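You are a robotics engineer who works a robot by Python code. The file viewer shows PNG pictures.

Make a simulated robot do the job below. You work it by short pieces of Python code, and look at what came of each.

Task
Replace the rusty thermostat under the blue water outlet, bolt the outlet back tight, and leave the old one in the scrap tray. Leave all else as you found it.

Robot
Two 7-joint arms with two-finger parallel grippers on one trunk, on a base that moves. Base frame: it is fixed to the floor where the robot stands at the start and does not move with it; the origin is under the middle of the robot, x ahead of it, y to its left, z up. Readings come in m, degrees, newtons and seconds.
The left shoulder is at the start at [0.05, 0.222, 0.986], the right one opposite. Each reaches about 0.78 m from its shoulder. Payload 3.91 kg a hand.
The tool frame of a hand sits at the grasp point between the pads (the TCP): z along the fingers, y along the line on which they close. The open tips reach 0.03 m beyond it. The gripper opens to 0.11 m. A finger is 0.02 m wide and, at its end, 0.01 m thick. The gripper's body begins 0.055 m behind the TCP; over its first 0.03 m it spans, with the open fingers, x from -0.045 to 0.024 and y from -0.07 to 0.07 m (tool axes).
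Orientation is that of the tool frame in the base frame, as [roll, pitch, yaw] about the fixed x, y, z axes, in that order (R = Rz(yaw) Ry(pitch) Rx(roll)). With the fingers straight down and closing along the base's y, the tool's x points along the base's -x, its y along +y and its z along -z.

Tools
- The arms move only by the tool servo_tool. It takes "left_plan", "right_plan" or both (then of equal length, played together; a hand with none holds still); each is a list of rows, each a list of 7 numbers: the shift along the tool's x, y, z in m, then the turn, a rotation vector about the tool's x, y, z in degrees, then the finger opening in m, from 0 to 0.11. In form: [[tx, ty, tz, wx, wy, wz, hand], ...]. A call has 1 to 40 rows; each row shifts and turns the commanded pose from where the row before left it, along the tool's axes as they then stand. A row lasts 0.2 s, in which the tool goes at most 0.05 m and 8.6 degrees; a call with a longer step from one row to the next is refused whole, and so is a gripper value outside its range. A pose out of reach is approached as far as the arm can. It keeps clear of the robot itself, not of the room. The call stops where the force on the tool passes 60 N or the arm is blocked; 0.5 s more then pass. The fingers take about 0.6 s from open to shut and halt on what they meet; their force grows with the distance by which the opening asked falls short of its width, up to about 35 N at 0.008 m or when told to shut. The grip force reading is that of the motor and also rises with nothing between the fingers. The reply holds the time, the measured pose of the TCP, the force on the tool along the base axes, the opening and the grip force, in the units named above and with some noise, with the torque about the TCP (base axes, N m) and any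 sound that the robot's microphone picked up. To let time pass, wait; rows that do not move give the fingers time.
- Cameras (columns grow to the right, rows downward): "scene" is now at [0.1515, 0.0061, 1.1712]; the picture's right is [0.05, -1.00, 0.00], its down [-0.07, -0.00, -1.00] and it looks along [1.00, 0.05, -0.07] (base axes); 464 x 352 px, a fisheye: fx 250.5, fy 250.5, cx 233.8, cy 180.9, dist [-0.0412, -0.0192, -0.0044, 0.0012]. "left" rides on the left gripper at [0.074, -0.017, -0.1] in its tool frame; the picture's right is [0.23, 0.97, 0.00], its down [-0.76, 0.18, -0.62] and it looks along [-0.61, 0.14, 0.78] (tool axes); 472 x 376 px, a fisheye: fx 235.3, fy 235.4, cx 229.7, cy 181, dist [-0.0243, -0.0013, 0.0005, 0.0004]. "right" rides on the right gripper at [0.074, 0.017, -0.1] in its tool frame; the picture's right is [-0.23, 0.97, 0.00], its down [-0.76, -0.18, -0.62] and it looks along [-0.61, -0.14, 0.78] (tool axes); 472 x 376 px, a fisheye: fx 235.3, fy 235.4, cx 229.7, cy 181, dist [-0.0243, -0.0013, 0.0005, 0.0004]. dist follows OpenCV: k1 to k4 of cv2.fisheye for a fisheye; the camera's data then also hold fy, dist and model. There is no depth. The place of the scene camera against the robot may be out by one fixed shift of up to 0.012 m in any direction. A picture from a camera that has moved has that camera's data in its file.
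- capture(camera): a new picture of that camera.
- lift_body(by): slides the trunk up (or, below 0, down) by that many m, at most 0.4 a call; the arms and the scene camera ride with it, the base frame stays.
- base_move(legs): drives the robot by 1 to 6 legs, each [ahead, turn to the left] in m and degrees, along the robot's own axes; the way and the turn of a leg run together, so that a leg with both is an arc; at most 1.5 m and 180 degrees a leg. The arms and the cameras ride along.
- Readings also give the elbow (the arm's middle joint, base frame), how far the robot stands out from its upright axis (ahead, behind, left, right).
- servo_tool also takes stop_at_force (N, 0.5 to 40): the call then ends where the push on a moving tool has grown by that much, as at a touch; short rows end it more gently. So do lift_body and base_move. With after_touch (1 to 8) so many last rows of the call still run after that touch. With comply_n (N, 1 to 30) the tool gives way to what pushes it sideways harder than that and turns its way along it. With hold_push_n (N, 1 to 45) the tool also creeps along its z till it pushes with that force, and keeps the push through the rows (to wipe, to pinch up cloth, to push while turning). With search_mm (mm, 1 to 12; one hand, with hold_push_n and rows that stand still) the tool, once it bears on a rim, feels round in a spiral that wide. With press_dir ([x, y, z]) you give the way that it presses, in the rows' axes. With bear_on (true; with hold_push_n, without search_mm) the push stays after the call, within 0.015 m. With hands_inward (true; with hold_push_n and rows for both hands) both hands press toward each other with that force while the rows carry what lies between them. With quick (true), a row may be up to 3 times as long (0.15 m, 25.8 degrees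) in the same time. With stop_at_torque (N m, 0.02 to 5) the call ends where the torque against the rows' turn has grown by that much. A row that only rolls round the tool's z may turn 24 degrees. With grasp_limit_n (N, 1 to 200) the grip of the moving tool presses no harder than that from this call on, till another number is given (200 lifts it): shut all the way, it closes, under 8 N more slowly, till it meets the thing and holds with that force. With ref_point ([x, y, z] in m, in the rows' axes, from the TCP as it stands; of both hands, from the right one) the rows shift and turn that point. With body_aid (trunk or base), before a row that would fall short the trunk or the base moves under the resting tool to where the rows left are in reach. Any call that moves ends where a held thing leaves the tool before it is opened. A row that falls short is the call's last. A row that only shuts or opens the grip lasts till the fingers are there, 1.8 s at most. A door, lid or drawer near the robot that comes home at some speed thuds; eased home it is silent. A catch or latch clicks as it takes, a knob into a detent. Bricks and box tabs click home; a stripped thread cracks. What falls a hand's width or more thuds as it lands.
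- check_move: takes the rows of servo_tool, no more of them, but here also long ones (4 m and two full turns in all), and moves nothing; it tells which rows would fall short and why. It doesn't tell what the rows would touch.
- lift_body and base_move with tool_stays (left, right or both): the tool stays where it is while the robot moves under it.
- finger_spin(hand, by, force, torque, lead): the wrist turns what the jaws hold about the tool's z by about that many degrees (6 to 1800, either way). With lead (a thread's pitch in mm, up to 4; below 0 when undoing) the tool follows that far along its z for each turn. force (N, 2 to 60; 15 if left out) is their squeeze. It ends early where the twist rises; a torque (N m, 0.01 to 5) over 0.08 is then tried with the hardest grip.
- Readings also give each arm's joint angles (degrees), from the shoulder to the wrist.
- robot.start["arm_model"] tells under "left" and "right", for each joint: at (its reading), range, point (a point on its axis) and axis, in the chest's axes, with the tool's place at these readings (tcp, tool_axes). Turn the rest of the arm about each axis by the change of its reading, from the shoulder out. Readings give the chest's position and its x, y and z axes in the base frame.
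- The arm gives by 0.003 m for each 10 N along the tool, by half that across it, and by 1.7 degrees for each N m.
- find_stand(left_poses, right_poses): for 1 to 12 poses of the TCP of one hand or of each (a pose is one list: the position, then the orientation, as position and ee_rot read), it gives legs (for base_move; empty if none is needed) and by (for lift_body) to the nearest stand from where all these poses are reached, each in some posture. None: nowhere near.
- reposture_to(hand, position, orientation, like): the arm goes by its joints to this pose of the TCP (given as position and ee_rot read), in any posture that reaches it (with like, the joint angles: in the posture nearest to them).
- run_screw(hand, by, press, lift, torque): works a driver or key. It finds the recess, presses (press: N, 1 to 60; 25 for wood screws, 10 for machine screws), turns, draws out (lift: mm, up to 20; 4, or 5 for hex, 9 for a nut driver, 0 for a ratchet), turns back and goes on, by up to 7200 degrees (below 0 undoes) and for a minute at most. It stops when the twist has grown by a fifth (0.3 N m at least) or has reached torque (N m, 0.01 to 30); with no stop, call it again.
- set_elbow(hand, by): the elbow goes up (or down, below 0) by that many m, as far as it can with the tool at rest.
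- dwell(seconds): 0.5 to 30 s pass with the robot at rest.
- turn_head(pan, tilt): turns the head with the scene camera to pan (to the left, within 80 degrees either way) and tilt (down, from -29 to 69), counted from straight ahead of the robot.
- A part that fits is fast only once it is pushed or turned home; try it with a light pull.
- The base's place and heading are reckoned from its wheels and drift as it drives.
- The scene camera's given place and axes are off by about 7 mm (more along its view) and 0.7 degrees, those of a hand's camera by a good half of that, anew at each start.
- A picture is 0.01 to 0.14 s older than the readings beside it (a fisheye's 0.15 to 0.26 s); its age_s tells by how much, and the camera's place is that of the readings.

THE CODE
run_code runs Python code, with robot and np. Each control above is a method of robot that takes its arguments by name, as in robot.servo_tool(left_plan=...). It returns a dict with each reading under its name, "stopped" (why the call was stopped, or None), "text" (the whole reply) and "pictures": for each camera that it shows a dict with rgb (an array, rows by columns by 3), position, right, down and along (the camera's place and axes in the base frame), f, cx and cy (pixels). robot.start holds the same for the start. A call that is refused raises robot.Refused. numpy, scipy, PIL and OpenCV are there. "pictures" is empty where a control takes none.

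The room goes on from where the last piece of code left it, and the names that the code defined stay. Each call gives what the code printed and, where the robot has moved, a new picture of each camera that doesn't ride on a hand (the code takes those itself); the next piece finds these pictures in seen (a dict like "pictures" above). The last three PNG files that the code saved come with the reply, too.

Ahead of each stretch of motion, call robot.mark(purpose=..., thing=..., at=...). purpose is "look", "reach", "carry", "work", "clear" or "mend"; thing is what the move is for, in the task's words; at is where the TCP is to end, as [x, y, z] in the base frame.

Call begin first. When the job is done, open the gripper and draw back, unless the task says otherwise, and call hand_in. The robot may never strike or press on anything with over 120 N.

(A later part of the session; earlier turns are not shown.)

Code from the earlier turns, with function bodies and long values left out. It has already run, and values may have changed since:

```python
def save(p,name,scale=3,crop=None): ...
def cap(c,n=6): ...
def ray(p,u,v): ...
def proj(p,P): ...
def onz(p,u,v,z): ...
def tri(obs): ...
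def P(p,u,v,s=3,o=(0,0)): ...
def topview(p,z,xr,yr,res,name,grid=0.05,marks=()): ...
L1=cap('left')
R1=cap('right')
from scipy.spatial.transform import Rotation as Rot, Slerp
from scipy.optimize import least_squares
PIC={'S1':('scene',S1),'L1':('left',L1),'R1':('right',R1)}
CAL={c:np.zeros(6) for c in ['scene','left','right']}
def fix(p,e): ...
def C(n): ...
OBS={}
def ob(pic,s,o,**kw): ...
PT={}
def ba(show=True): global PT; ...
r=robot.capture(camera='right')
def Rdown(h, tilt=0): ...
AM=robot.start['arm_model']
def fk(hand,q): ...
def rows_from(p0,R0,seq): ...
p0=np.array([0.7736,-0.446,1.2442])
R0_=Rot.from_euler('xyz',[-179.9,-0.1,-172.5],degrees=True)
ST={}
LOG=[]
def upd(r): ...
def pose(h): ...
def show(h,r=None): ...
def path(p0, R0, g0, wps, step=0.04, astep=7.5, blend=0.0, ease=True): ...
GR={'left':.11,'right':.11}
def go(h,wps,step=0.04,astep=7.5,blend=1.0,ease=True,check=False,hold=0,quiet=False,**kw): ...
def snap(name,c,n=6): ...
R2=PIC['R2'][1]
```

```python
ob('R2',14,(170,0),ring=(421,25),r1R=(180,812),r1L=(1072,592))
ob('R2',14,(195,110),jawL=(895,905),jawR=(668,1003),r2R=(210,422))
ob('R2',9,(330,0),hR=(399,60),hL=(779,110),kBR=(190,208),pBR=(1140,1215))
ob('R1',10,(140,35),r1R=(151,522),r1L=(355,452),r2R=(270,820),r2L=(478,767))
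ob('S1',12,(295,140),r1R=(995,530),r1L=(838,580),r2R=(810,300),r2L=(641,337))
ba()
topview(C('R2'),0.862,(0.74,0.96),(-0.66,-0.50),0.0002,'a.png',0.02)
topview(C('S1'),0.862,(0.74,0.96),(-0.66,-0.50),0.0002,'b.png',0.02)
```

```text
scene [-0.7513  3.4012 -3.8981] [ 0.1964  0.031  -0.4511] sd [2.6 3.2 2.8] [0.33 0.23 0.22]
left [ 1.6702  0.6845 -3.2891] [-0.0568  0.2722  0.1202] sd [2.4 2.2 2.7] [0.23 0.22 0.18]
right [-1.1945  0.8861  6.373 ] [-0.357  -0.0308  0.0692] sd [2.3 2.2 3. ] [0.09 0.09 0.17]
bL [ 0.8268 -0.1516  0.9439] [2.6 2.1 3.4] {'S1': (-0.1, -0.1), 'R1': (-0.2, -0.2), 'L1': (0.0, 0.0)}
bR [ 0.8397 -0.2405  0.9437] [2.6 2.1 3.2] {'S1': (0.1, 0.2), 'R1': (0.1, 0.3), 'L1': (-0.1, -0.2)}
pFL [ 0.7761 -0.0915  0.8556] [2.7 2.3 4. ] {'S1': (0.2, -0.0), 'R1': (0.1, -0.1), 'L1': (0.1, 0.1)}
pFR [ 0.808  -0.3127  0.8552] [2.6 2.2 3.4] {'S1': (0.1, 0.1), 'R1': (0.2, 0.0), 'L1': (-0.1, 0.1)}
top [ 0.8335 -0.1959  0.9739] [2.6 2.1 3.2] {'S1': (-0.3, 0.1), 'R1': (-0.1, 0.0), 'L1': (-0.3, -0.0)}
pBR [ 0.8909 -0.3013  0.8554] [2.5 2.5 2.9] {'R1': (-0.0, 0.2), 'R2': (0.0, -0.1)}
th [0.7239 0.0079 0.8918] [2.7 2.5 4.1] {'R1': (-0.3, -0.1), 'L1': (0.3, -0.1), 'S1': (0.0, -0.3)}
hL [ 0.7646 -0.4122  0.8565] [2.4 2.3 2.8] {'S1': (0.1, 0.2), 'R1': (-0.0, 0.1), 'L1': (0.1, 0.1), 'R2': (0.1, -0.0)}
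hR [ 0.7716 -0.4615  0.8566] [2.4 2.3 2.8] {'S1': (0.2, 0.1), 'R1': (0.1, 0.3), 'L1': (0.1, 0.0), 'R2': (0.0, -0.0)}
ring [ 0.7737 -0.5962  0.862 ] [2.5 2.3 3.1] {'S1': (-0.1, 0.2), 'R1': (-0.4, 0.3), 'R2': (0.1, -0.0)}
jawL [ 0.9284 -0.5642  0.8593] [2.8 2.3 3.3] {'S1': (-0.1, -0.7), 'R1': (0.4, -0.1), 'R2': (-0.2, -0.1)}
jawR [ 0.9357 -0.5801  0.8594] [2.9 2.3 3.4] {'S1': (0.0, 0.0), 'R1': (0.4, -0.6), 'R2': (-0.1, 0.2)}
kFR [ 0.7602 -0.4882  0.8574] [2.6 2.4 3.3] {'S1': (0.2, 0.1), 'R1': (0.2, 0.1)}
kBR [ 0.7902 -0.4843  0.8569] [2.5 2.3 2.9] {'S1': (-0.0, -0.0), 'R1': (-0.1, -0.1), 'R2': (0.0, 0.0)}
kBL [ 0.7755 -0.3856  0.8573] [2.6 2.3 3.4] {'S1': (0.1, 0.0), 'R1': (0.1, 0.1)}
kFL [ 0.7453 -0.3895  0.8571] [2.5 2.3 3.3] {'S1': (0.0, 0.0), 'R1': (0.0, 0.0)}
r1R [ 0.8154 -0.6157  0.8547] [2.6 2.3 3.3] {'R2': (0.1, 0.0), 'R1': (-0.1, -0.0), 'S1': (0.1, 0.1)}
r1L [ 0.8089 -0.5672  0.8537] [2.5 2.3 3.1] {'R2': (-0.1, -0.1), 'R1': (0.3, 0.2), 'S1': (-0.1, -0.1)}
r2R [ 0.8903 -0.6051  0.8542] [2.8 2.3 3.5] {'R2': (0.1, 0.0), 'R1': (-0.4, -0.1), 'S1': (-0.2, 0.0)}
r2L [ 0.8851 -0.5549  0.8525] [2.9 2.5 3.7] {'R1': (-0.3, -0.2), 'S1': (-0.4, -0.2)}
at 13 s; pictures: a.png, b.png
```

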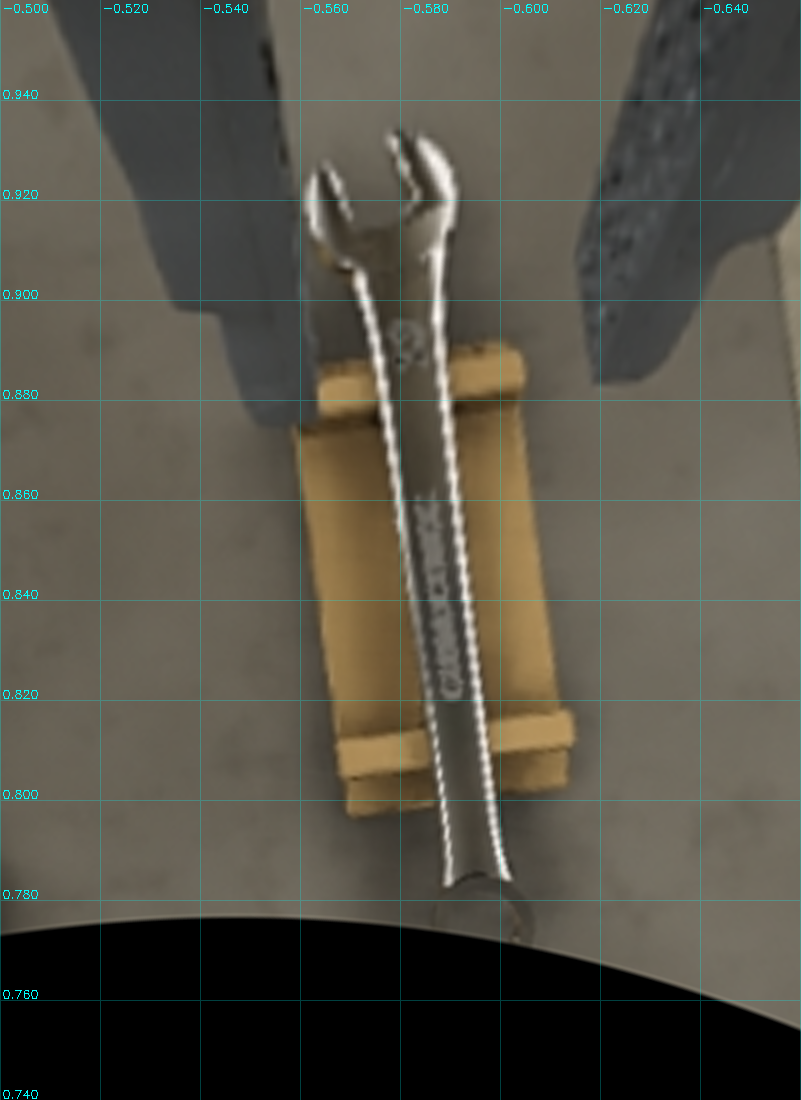

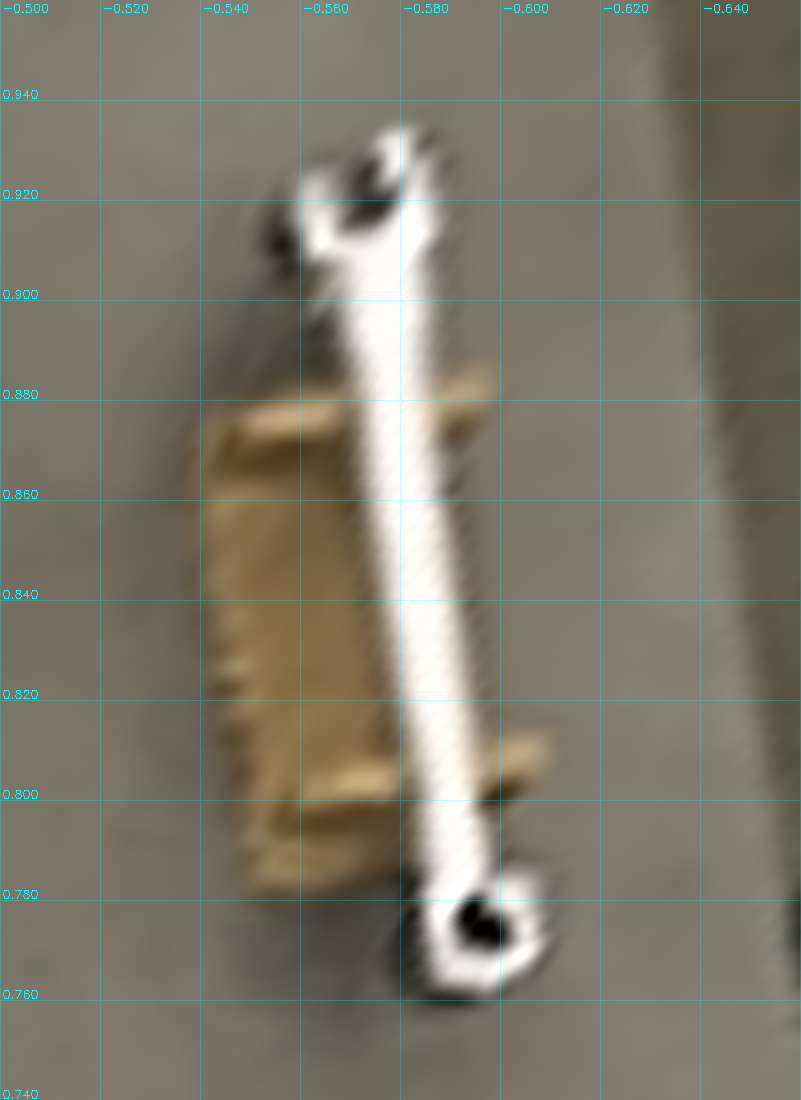

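```python
save(R1,'a.png',12,(85,140,175,250))
save(R1,'b.png',12,(305,105,395,215))
save(R2,'c.png',9,(150,110,310,240))
```

```text
at 13 s; pictures: a.png, b.png, c.png
```

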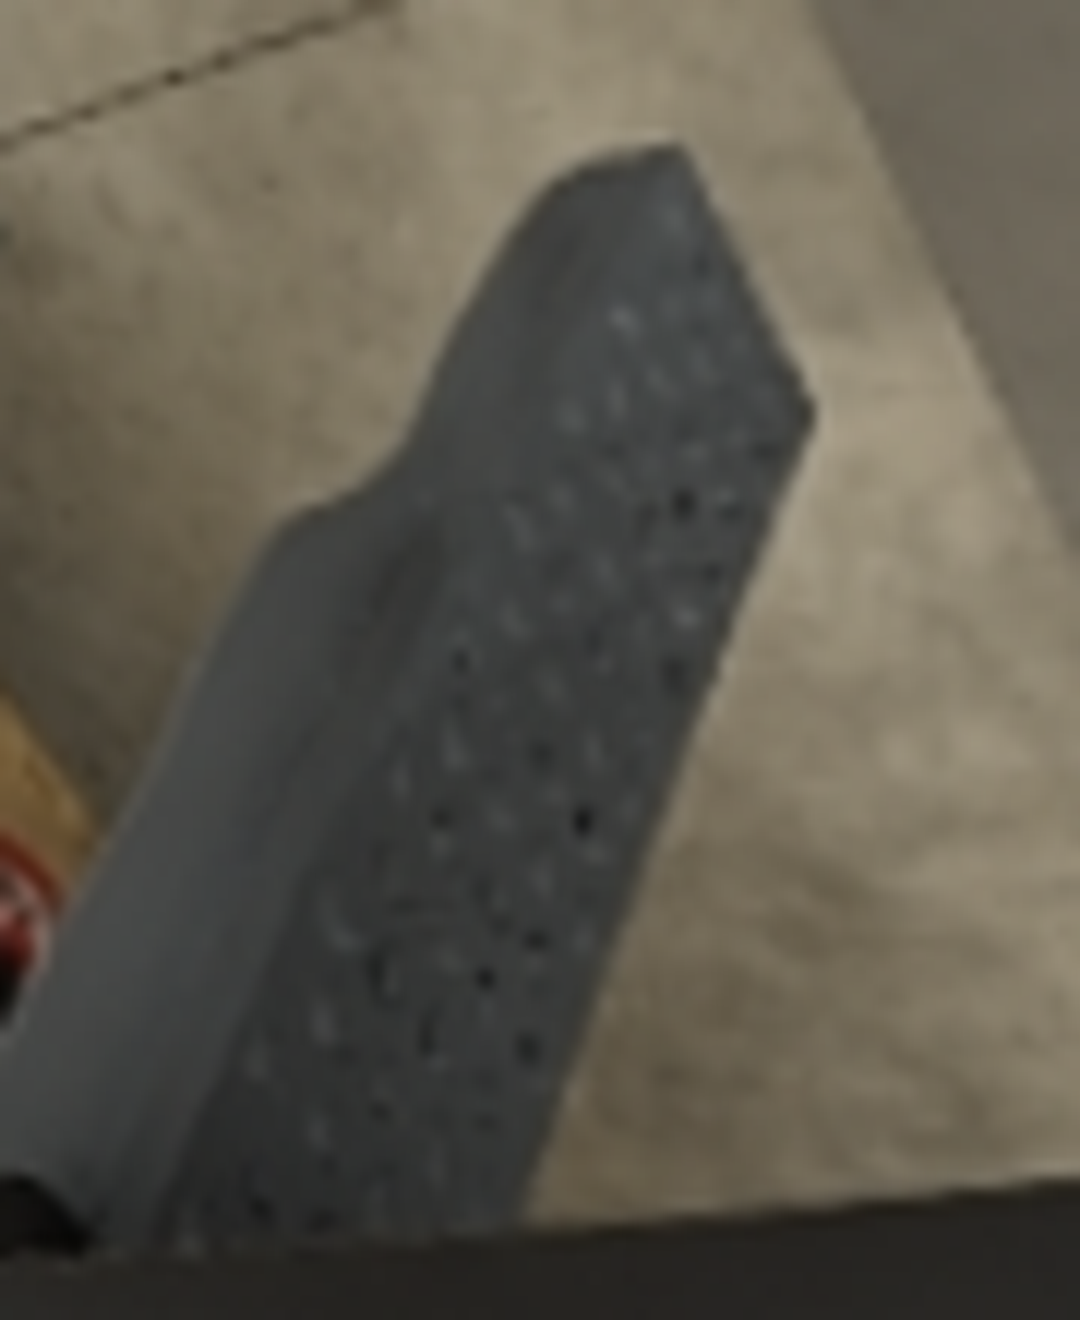

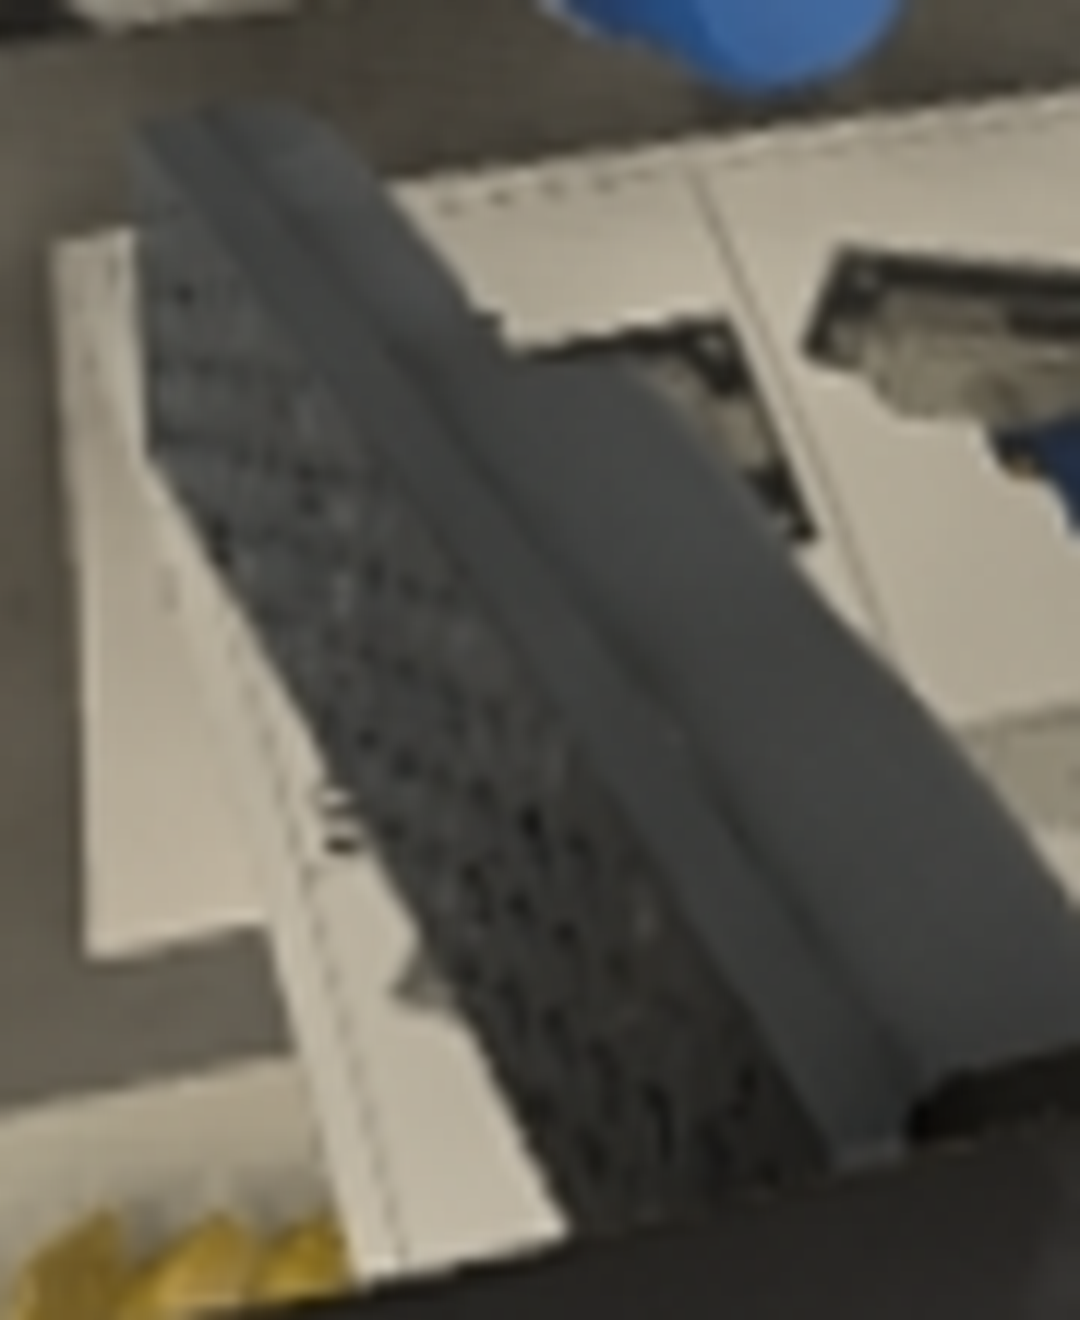

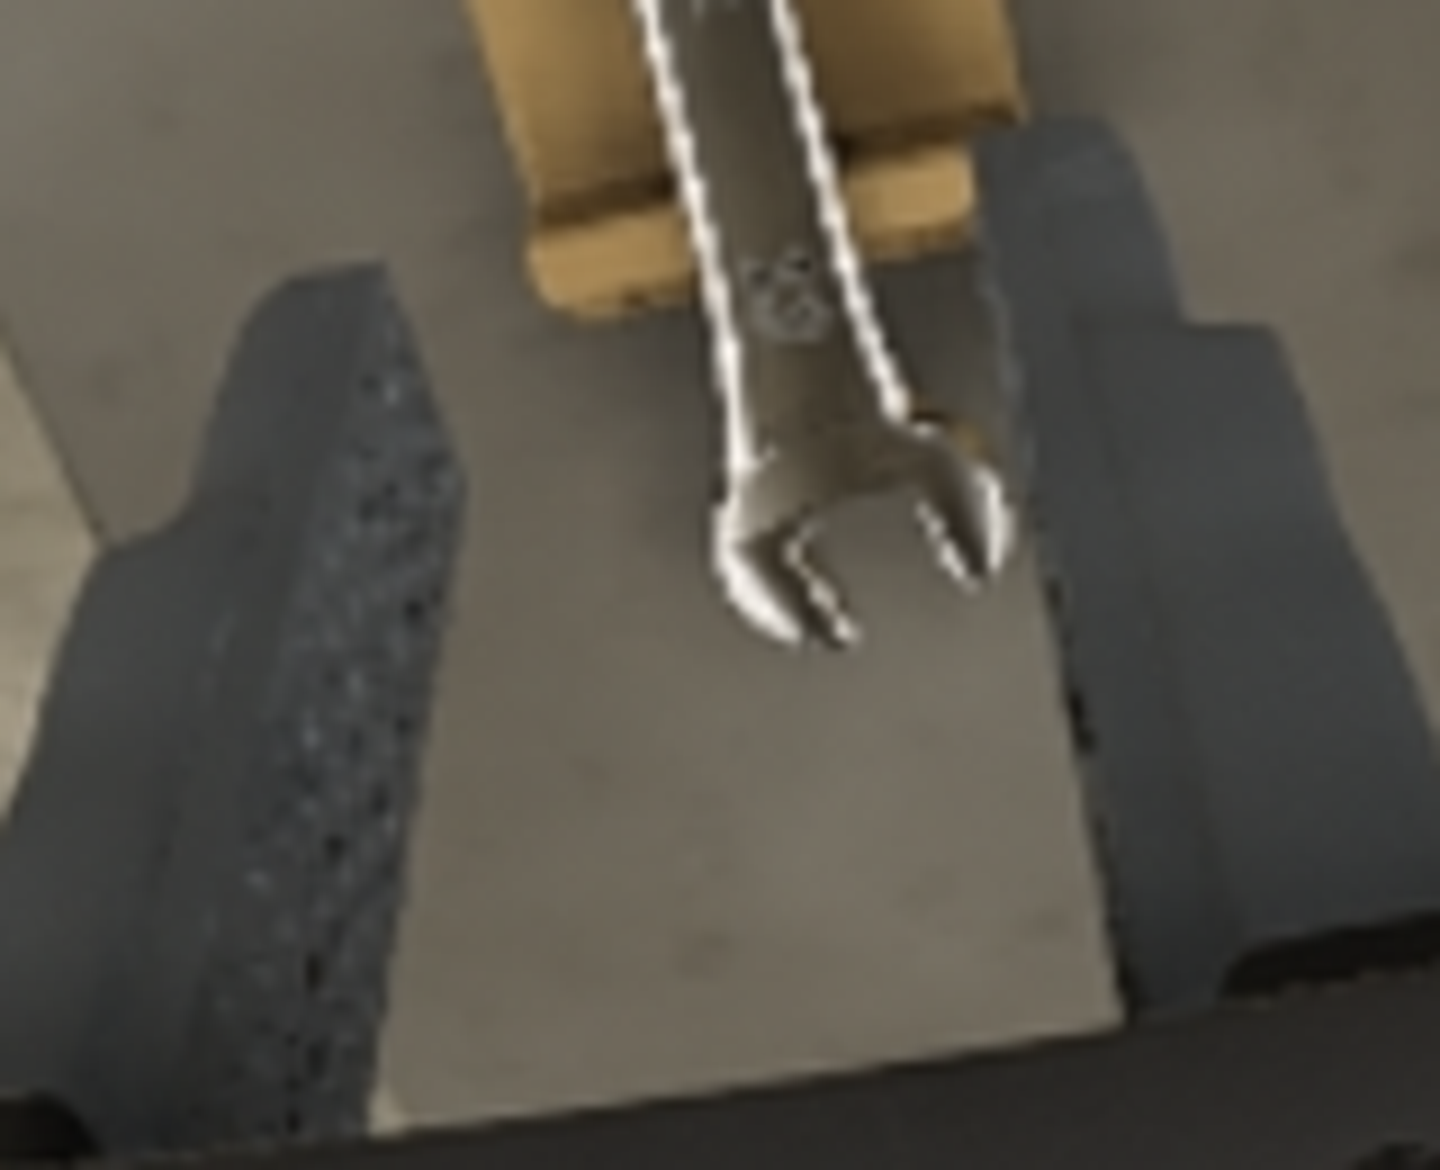

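```python
def toolcam(h,p=None,e=None):
    s=1 if h=='right' else -1
    q=dict(p if p is not None else (R1 if h=='right' else L1))
    q['position']=np.array([0.0740,0.0173*s,-0.100]);q['right']=np.array([-0.2278*s,0.9737,0]);q['down']=np.array([-0.7607,-0.1780*s,-0.6241]);q['along']=np.array([-0.6077,-0.1422*s,0.7813])
    return fix(q,CAL[h] if e is None else e)
FO=[]
def fo(h,s,o,op,sx,sy,u,v): FO.append((h,op,sx,sy,np.array([o[0]+u/s-.5,o[1]+v/s-.5])))
fo('right',12,(85,140),.11,1,-1,682,140);fo('right',12,(85,140),.11,-1,-1,820,410)
fo('right',12,(305,105),.11,1,1,126,125);fo('right',12,(305,105),.11,-1,1,146,455)
fo('right',9,(150,110),.0349,1,-1,387,260);fo('right',9,(150,110),.0349,-1,-1,468,483);fo('right',9,(150,110),.0349,1,1,970,132)
def ba(show=True,only=None):
    global PT,FG
    names=[k for k in OBS if len(OBS[k])>=2]
    cams=list(CAL);pics=[n for n in PIC if any(n in OBS[k] for k in names)]
    N=len(names)
    x0=np.concatenate([CAL[c] for c in cams]+[tri([(C(n),*uv) for n,uv in OBS[k].items()])[0] for k in names]+[[0.01,0.03,0]]+[np.zeros(6*len(pics))])
    def res(x):
        cal={c:x[6*i:6*i+6] for i,c in enumerate(cams)}
        w,zt,dy=x[18+3*N:21+3*N]; E=x[21+3*N:].reshape(-1,6)
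        ps={n:fix(PIC[n][1],cal[PIC[n][0]]+E[i]) for i,n in enumerate(pics)}
        out=[(w-.01)/.001,(zt-.03)/.0005,dy/.0004]+list((E/np.array([.0003]*3+[np.radians(.05)]*3)).ravel())
        for c in cams:
            s=1 if c=='scene' else .6
            out+=list(cal[c][:3]/(np.array([.005,.005,.008])*s))+list(cal[c][3:]/np.radians(.5*s))
        tc={h:toolcam(h,None,cal[h]) for h in ('left','right')}
        for h,op,sx,sy,uv in FO: out+=list((proj(tc[h],[sx*w,sy*(op/2+dy),zt])-uv)/0.4)
        X=x[18:18+3*N].reshape(-1,3)
        for n in pics:
            idx=[j for j,k in enumerate(names) if n in OBS[k]]
            out+=list(((proj(ps[n],X[idx])-np.array([OBS[names[j]][n] for j in idx]))/0.35).ravel())
        return np.array(out)
    s=least_squares(res,x0,x_scale=0.001,loss='soft_l1',f_scale=2)
    cov=np.linalg.inv(s.jac.T@s.jac); sd=np.sqrt(np.diag(cov))
    for i,c in enumerate(cams):
        CAL[c]=s.x[6*i:6*i+6]
        if show: print(c,CAL[c][:3]*1e3,np.degrees(CAL[c][3:]),'sd',(sd[6*i:6*i+3]*1e3).round(1),np.degrees(sd[6*i+3:6*i+6]).round(2))
    FG=w,zt,dy=s.x[18+3*N:21+3*N]
    if show: print('finger',FG,[np.round(proj(toolcam(h),[sx*w,sy*(op/2+dy),zt])-uv,1).tolist() for h,op,sx,sy,uv in FO])
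    for j,k in enumerate(names):
        PT[k]=s.x[18+3*j:21+3*j]
        if show and (only is None or k in only): print(k,PT[k],(sd[18+3*j:21+3*j]*1e3).round(1),{n:tuple(float(a) for a in np.round(proj(C(n),PT[k])-uv,1)) for n,uv in OBS[k].items()})
ba()
topview(C('R2'),PT['r1R'][2]+.003,(0.74,0.96),(-0.66,-0.50),0.0002,'a.png',0.02)
save(L1,'b.png',12,(60,100,150,200))
save(L1,'c.png',12,(285,135,375,235))
```

```text
scene [-1.5015  3.4886 -9.8586] [ 0.1959 -0.08   -0.4511] sd [2.2 2.9 1.8] [0.33 0.22 0.19]
left [ 3.6778  0.4128 -9.3736] [-0.0717  0.4481  0.1392] sd [2.6 2.  2.8] [0.25 0.23 0.17]
right [1.3068 0.5072 0.5909] [-0.2735 -0.011  -0.0265] sd [0.4 0.5 1. ] [0.13 0.12 0.11]
finger [0.01   0.0301 0.0029] [[0.0, -0.1], [-0.1, 0.1], [0.4, -0.1], [-0.0, -0.4], [0.1, -0.2], [0.2, 0.2], [-0.7, 0.5]]
bL [ 0.8221 -0.1495  0.9488] [1.3 1.3 1.9] {'S1': (-0.1, -0.2), 'R1': (-0.2, -0.1), 'L1': (0.1, 0.0)}
bR [ 0.835  -0.2382  0.9484] [1.2 1.  1.8] {'S1': (0.0, 0.2), 'R1': (0.1, 0.4), 'L1': (0.0, -0.2)}
pFL [ 0.7713 -0.0895  0.8605] [1.4 1.6 2.5] {'S1': (0.2, 0.0), 'R1': (0.1, -0.0), 'L1': (0.1, 0.1)}
pFR [ 0.8035 -0.3102  0.8599] [1.2 0.9 2. ] {'S1': (0.1, 0.1), 'R1': (0.1, 0.1), 'L1': (-0.0, 0.1)}
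top [ 0.8288 -0.1938  0.9787] [1.2 1.1 1.7] {'S1': (-0.3, 0.1), 'R1': (-0.1, 0.1), 'L1': (-0.2, -0.0)}
pBR [ 0.8865 -0.2985  0.8594] [1.1 1.2 1.6] {'R1': (-0.0, 0.3), 'R2': (0.0, -0.1)}
th [0.7191 0.0096 0.8968] [1.5 2.2 2.7] {'R1': (-0.3, 0.0), 'L1': (0.3, -0.1), 'S1': (0.0, -0.2)}
hL [ 0.7604 -0.4096  0.8609] [0.8 0.8 1.3] {'S1': (0.1, 0.2), 'R1': (-0.0, 0.3), 'L1': (0.1, 0.1), 'R2': (0.1, -0.1)}
hR [ 0.7674 -0.4589  0.861 ] [0.8 0.7 1.4] {'S1': (0.2, 0.1), 'R1': (0.1, 0.4), 'L1': (0.1, 0.1), 'R2': (0.0, -0.1)}
ring [ 0.7698 -0.5935  0.8663] [0.7 0.5 1.8] {'S1': (-0.1, 0.1), 'R1': (-0.4, 0.3), 'R2': (0.0, -0.1)}
jawL [ 0.9244 -0.5613  0.8635] [1.4 0.5 1.9] {'S1': (-0.1, -0.7), 'R1': (0.4, -0.1), 'R2': (-0.2, -0.2)}
jawR [ 0.9316 -0.5771  0.8636] [1.6 0.6 2.1] {'S1': (-0.0, 0.0), 'R1': (0.4, -0.5), 'R2': (-0.2, 0.2)}
kFR [ 0.7561 -0.4856  0.8619] [1.1 0.9 2.2] {'S1': (0.2, 0.1), 'R1': (0.2, 0.2)}
kBR [ 0.786  -0.4816  0.8612] [0.7 0.6 1.4] {'S1': (-0.0, -0.0), 'R1': (-0.1, -0.0), 'R2': (-0.0, -0.1)}
kBL [ 0.7711 -0.383   0.862 ] [1.1 0.8 2.1] {'S1': (0.1, 0.0), 'R1': (0.1, 0.1)}
kFL [ 0.741  -0.3869  0.8618] [1.1 0.8 2.1] {'S1': (-0.0, -0.0), 'R1': (-0.0, 0.1)}
r1R [ 0.8115 -0.613   0.8588] [0.7 0.6 2.2] {'R2': (-0.0, -0.0), 'R1': (-0.0, 0.0), 'S1': (0.2, 0.1)}
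r1L [ 0.8049 -0.5645  0.8579] [0.7 0.5 1.8] {'R2': (-0.2, -0.2), 'R1': (0.3, 0.3), 'S1': (-0.0, -0.1)}
r2R [ 0.8863 -0.6023  0.8584] [1.3 0.6 2.4] {'R2': (-0.0, -0.0), 'R1': (-0.4, -0.1), 'S1': (-0.2, -0.0)}
r2L [ 0.881  -0.5521  0.8568] [1.6 1.2 2.6] {'R1': (-0.2, -0.1), 'S1': (-0.4, -0.2)}
at 13 s; pictures: a.png, b.png, c.png
```

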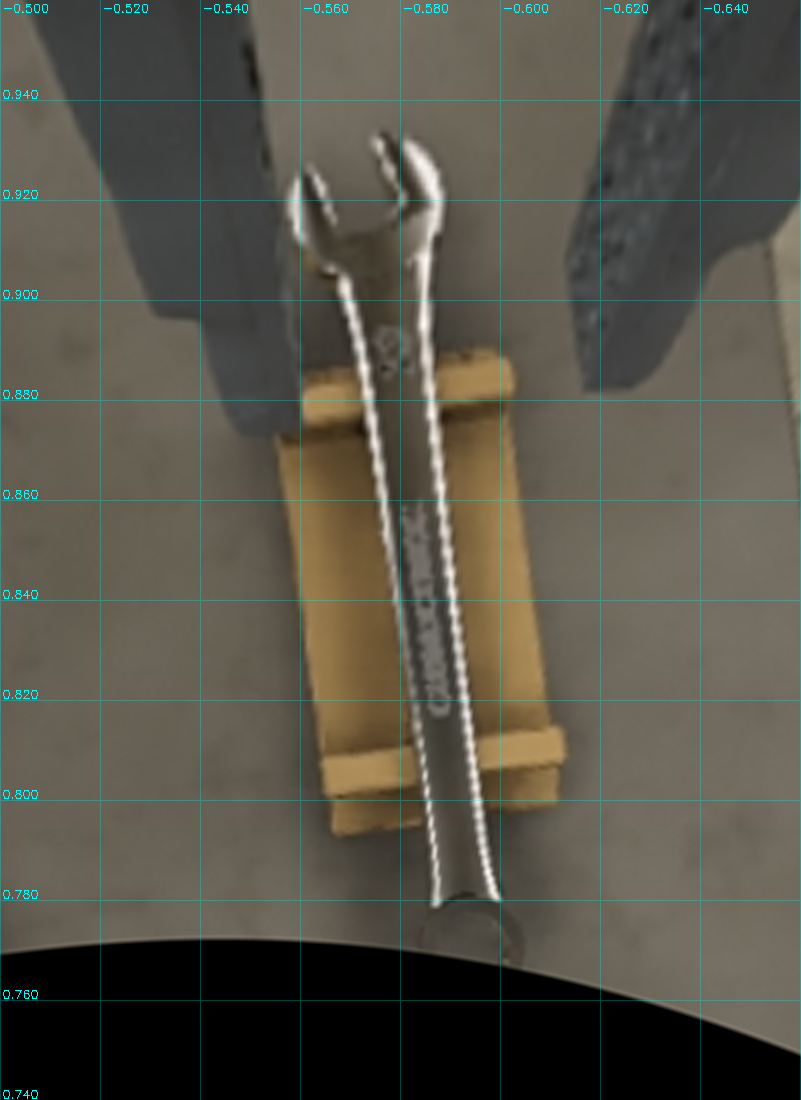

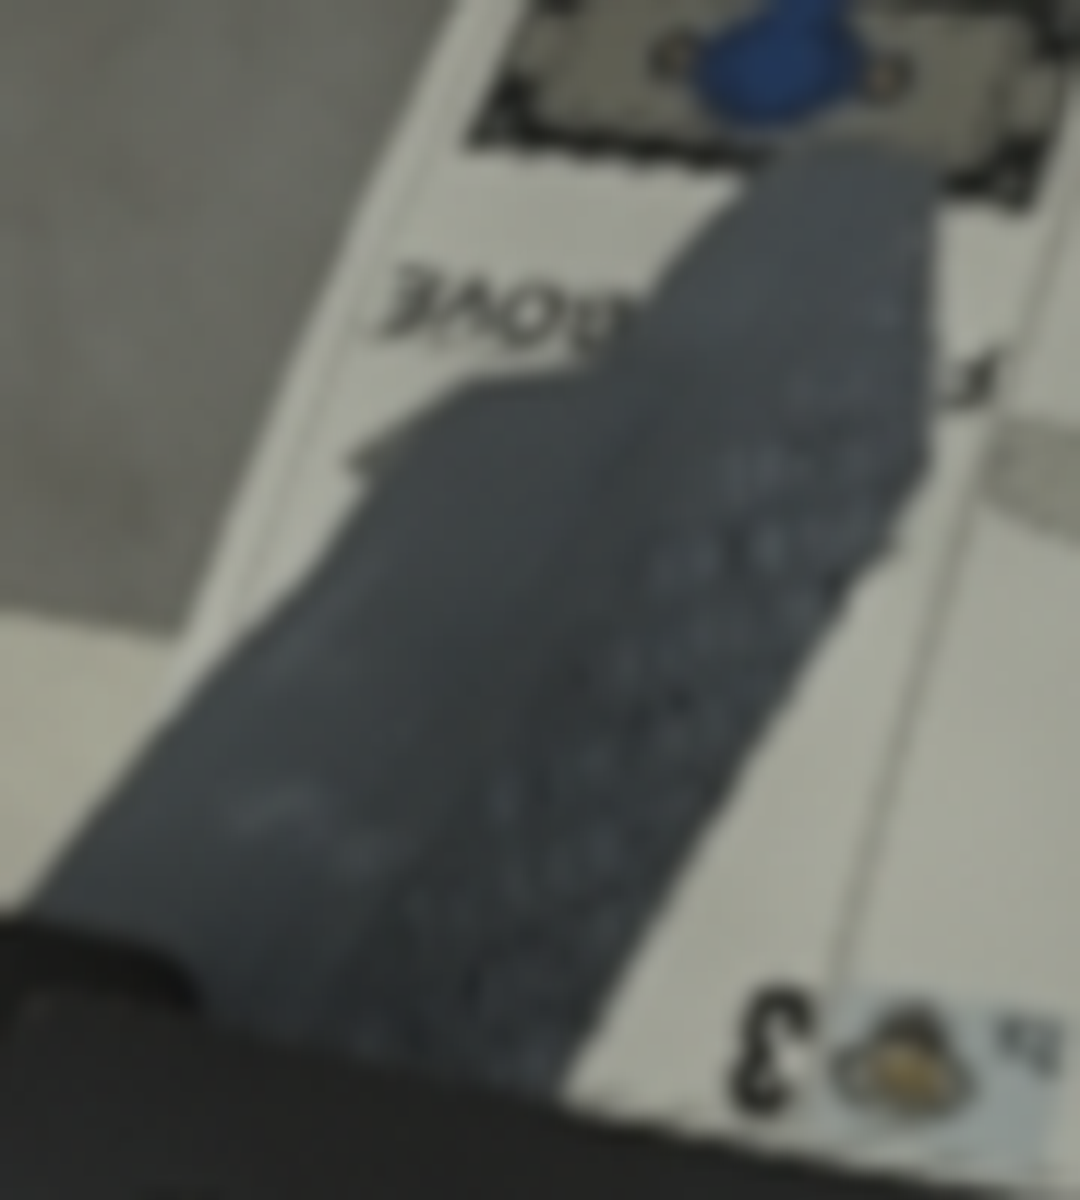

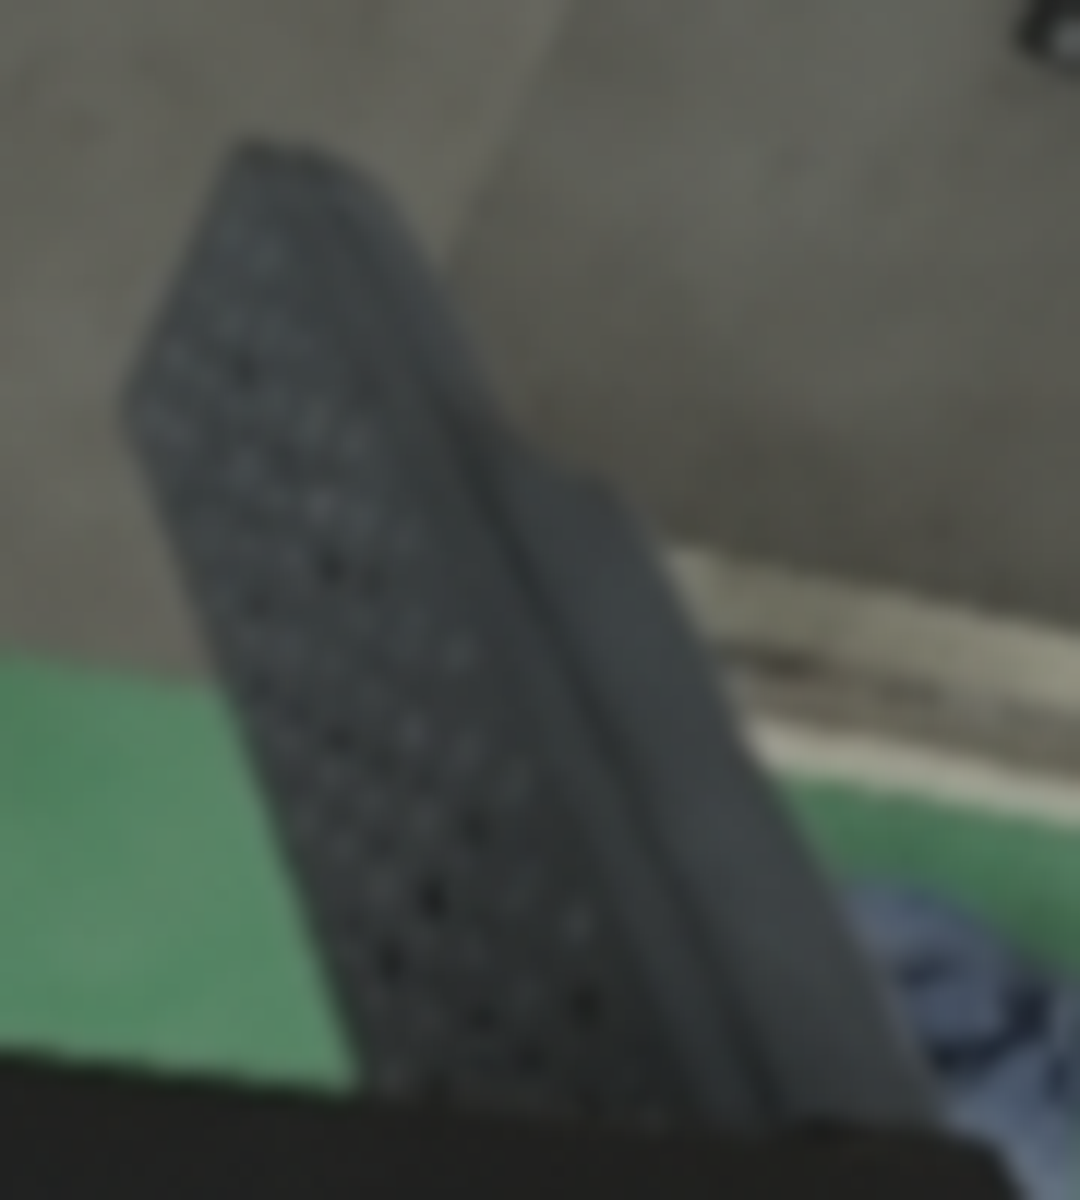

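```python
fo('left',12,(60,100),.11,1,-1,943,158);fo('left',12,(60,100),.11,-1,-1,930,478)
fo('left',12,(285,135),.11,1,1,240,133);fo('left',12,(285,135),.11,-1,1,115,405)
ob('R2',14,(170,0),f1L=(1018,380),f1R=(160,603))
ob('R1',10,(140,35),f1L=(353,398),f1R=(141,464))
ob('S1',12,(295,140),f1L=(857,655))
ba()
```

```text
scene [ -3.168    3.5588 -10.3805] [ 0.2075 -0.0304 -0.4171] sd [2.  2.9 1.5] [0.33 0.2  0.17]
left [ 4.9771  6.0172 -6.7344] [0.2645 0.3389 0.3752] sd [0.5 0.6 1. ] [0.17 0.17 0.09]
right [1.369  0.2728 0.6272] [-0.352  -0.0536  0.1141] sd [0.3 0.5 1. ] [0.12 0.11 0.1 ]
finger [0.0101 0.0301 0.0029] [[-0.0, -0.0], [0.0, 0.3], [0.4, -0.4], [-0.0, -0.5], [0.0, -0.2], [0.3, 0.4], [-0.8, 0.4], [-0.0, 0.2], [0.1, -0.4], [-0.1, 0.2], [0.1, 0.1]]
bL [ 0.8242 -0.1479  0.9472] [1.1 0.8 1.6] {'S1': (-0.1, -0.2), 'R1': (-0.2, 0.2), 'L1': (0.1, -0.2)}
bR [ 0.8369 -0.2371  0.947 ] [1.1 0.7 1.5] {'S1': (0.0, 0.2), 'R1': (0.1, 0.6), 'L1': (-0.0, -0.4)}
pFL [ 0.7732 -0.0874  0.8585] [1.3 0.9 2. ] {'S1': (0.1, -0.0), 'R1': (0.2, 0.1), 'L1': (0.1, 0.0)}
pFR [ 0.8047 -0.3093  0.8586] [1.1 0.8 1.8] {'S1': (0.1, 0.2), 'R1': (0.2, 0.1), 'L1': (-0.1, 0.1)}
top [ 0.8309 -0.1924  0.9773] [1.  0.8 1.5] {'S1': (-0.3, 0.1), 'R1': (-0.1, 0.4), 'L1': (-0.2, -0.3)}
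pBR [ 0.8874 -0.2982  0.8594] [1.1 1.2 1.6] {'R1': (0.0, 0.3), 'R2': (-0.0, -0.1)}
th [0.7211 0.0127 0.8944] [1.3 1.1 2.1] {'R1': (-0.3, 0.2), 'L1': (0.3, -0.3), 'S1': (0.0, -0.2)}
hL [ 0.7609 -0.4089  0.8602] [0.8 0.7 1.3] {'S1': (0.1, 0.2), 'R1': (0.1, 0.2), 'L1': (0.0, 0.1), 'R2': (-0.0, -0.0)}
hR [ 0.7679 -0.4583  0.8604] [0.7 0.6 1.3] {'S1': (0.2, 0.1), 'R1': (0.2, 0.3), 'L1': (0.1, 0.1), 'R2': (-0.0, -0.1)}
ring [ 0.7699 -0.5933  0.8657] [0.7 0.5 1.8] {'S1': (-0.0, 0.2), 'R1': (-0.4, 0.3), 'R2': (0.0, -0.0)}
jawL [ 0.9251 -0.5614  0.8628] [1.3 0.5 1.9] {'S1': (-0.0, -0.7), 'R1': (0.5, -0.0), 'R2': (-0.2, -0.1)}
jawR [ 0.9324 -0.5773  0.8629] [1.5 0.6 2. ] {'S1': (0.1, 0.1), 'R1': (0.5, -0.4), 'R2': (-0.2, 0.2)}
kFR [ 0.7566 -0.4851  0.861 ] [1.  0.9 2.1] {'S1': (0.2, 0.1), 'R1': (0.2, 0.2)}
kBR [ 0.7865 -0.4812  0.8606] [0.7 0.6 1.4] {'S1': (-0.0, -0.0), 'R1': (0.0, -0.1), 'R2': (-0.1, 0.1)}
kBL [ 0.772  -0.3824  0.8608] [1.1 0.8 2. ] {'S1': (0.1, 0.0), 'R1': (0.1, 0.2)}
kFL [ 0.7418 -0.3863  0.8606] [1.  0.8 2. ] {'S1': (-0.0, -0.0), 'R1': (0.1, 0.1)}
r1R [ 0.8117 -0.6129  0.8583] [0.7 0.6 2.1] {'R2': (-0.0, 0.1), 'R1': (-0.0, 0.0), 'S1': (0.2, 0.1)}
r1L [ 0.8052 -0.5643  0.8573] [0.7 0.5 1.8] {'R2': (-0.2, -0.1), 'R1': (0.4, 0.2), 'S1': (0.0, -0.1)}
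r2R [ 0.8868 -0.6024  0.8576] [1.3 0.6 2.3] {'R2': (-0.0, 0.1), 'R1': (-0.3, -0.0), 'S1': (-0.2, 0.1)}
r2L [ 0.8816 -0.552   0.8561] [1.6 1.2 2.6] {'R1': (-0.2, -0.1), 'S1': (-0.3, -0.2)}
f1L [ 0.7932 -0.5656  0.8483] [0.7 0.5 1.8] {'R2': (-0.1, 0.0), 'R1': (-0.1, -0.4), 'S1': (-0.4, -0.3)}
f1R [ 0.7997 -0.6132  0.8535] [0.8 1.1 4.8] {'R2': (-0.2, -0.0), 'R1': (0.3, 0.2)}
at 13 s; pictures: none, as the robot has not moved
```

```python
WG=np.array([0.8472,-0.5843,0.8815])
robot.mark(purpose='reach',thing='the wrench',at=list(WG))
go('right',[(WG+[0,0,0.025],Rdown(187.7),.032),(WG,Rdown(187.7),.032)],step=0.015)
save(snap('R3','right'),'a.png')
```

```text
t 14.2 p [0.8464, -0.5839, 0.881] rot [180.0, 0.0, -172.0] F [1.0, 0.0, -0.6] T [0.01, 0.0, 0.01] open 0.0322 gf 0.2 
  q [-55.1, 121.0, 25.0, 85.8, -67.2, 59.0, -170.2] chest z 1.1359 stopped None
  >> right joints allow a turn about the tool's z of: [360.0, 0.0]
at 14 s; pictures: scene, a.png
```

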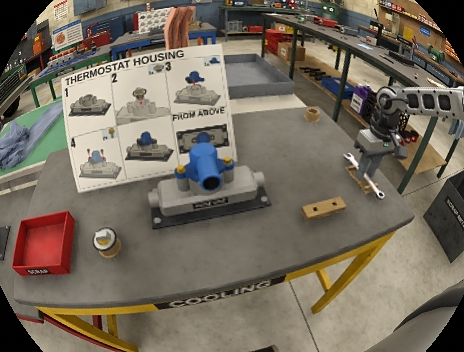

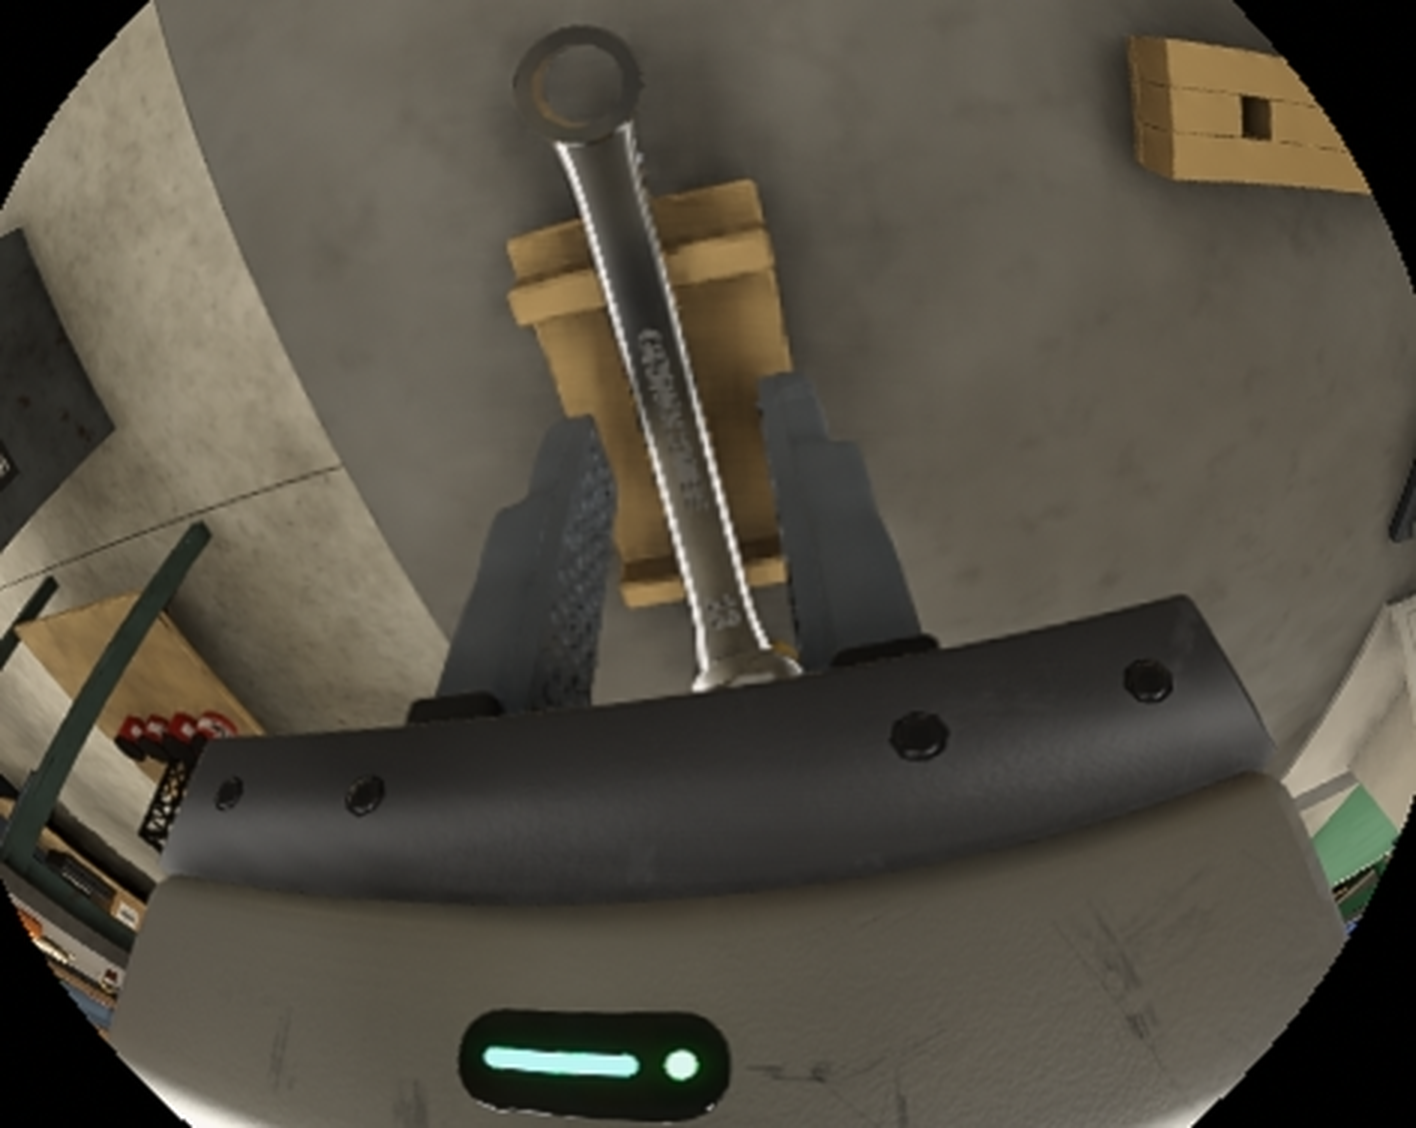

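```python
def grip(h,g,n=1,**kw):
    r=upd(robot.servo_tool(**{h+'_plan':[[0,0,0,0,0,0,g]]*n},**kw));GR[h]=g;show(h);return r
save(PIC['R3'][1],'a.png',10,(155,0,285,115))
grip('right',0.0)
R4=snap('R4','right',10)
save(R4,'b.png');save(R4,'c.png',20,(163,0,223,56))
```

```text
t 14.7 p [0.8464, -0.584, 0.8809] rot [180.0, 0.0, -172.0] F [0.0, -0.4, -0.9] T [0.01, 0.0, 0.0] open 0.0128 gf 35.1 
  q [-55.1, 121.0, 25.0, 85.8, -67.2, 59.0, -170.2] chest z 1.1359 stopped None
  >> left_mean force: [0.0, 0.04, -0.12]
  >> right_mean force: [0.16, 0.05, -0.13]
  >> right joints allow a turn about the tool's z of: [360.0, 0.0]
at 15 s; pictures: scene, a.png, b.png, c.png
```

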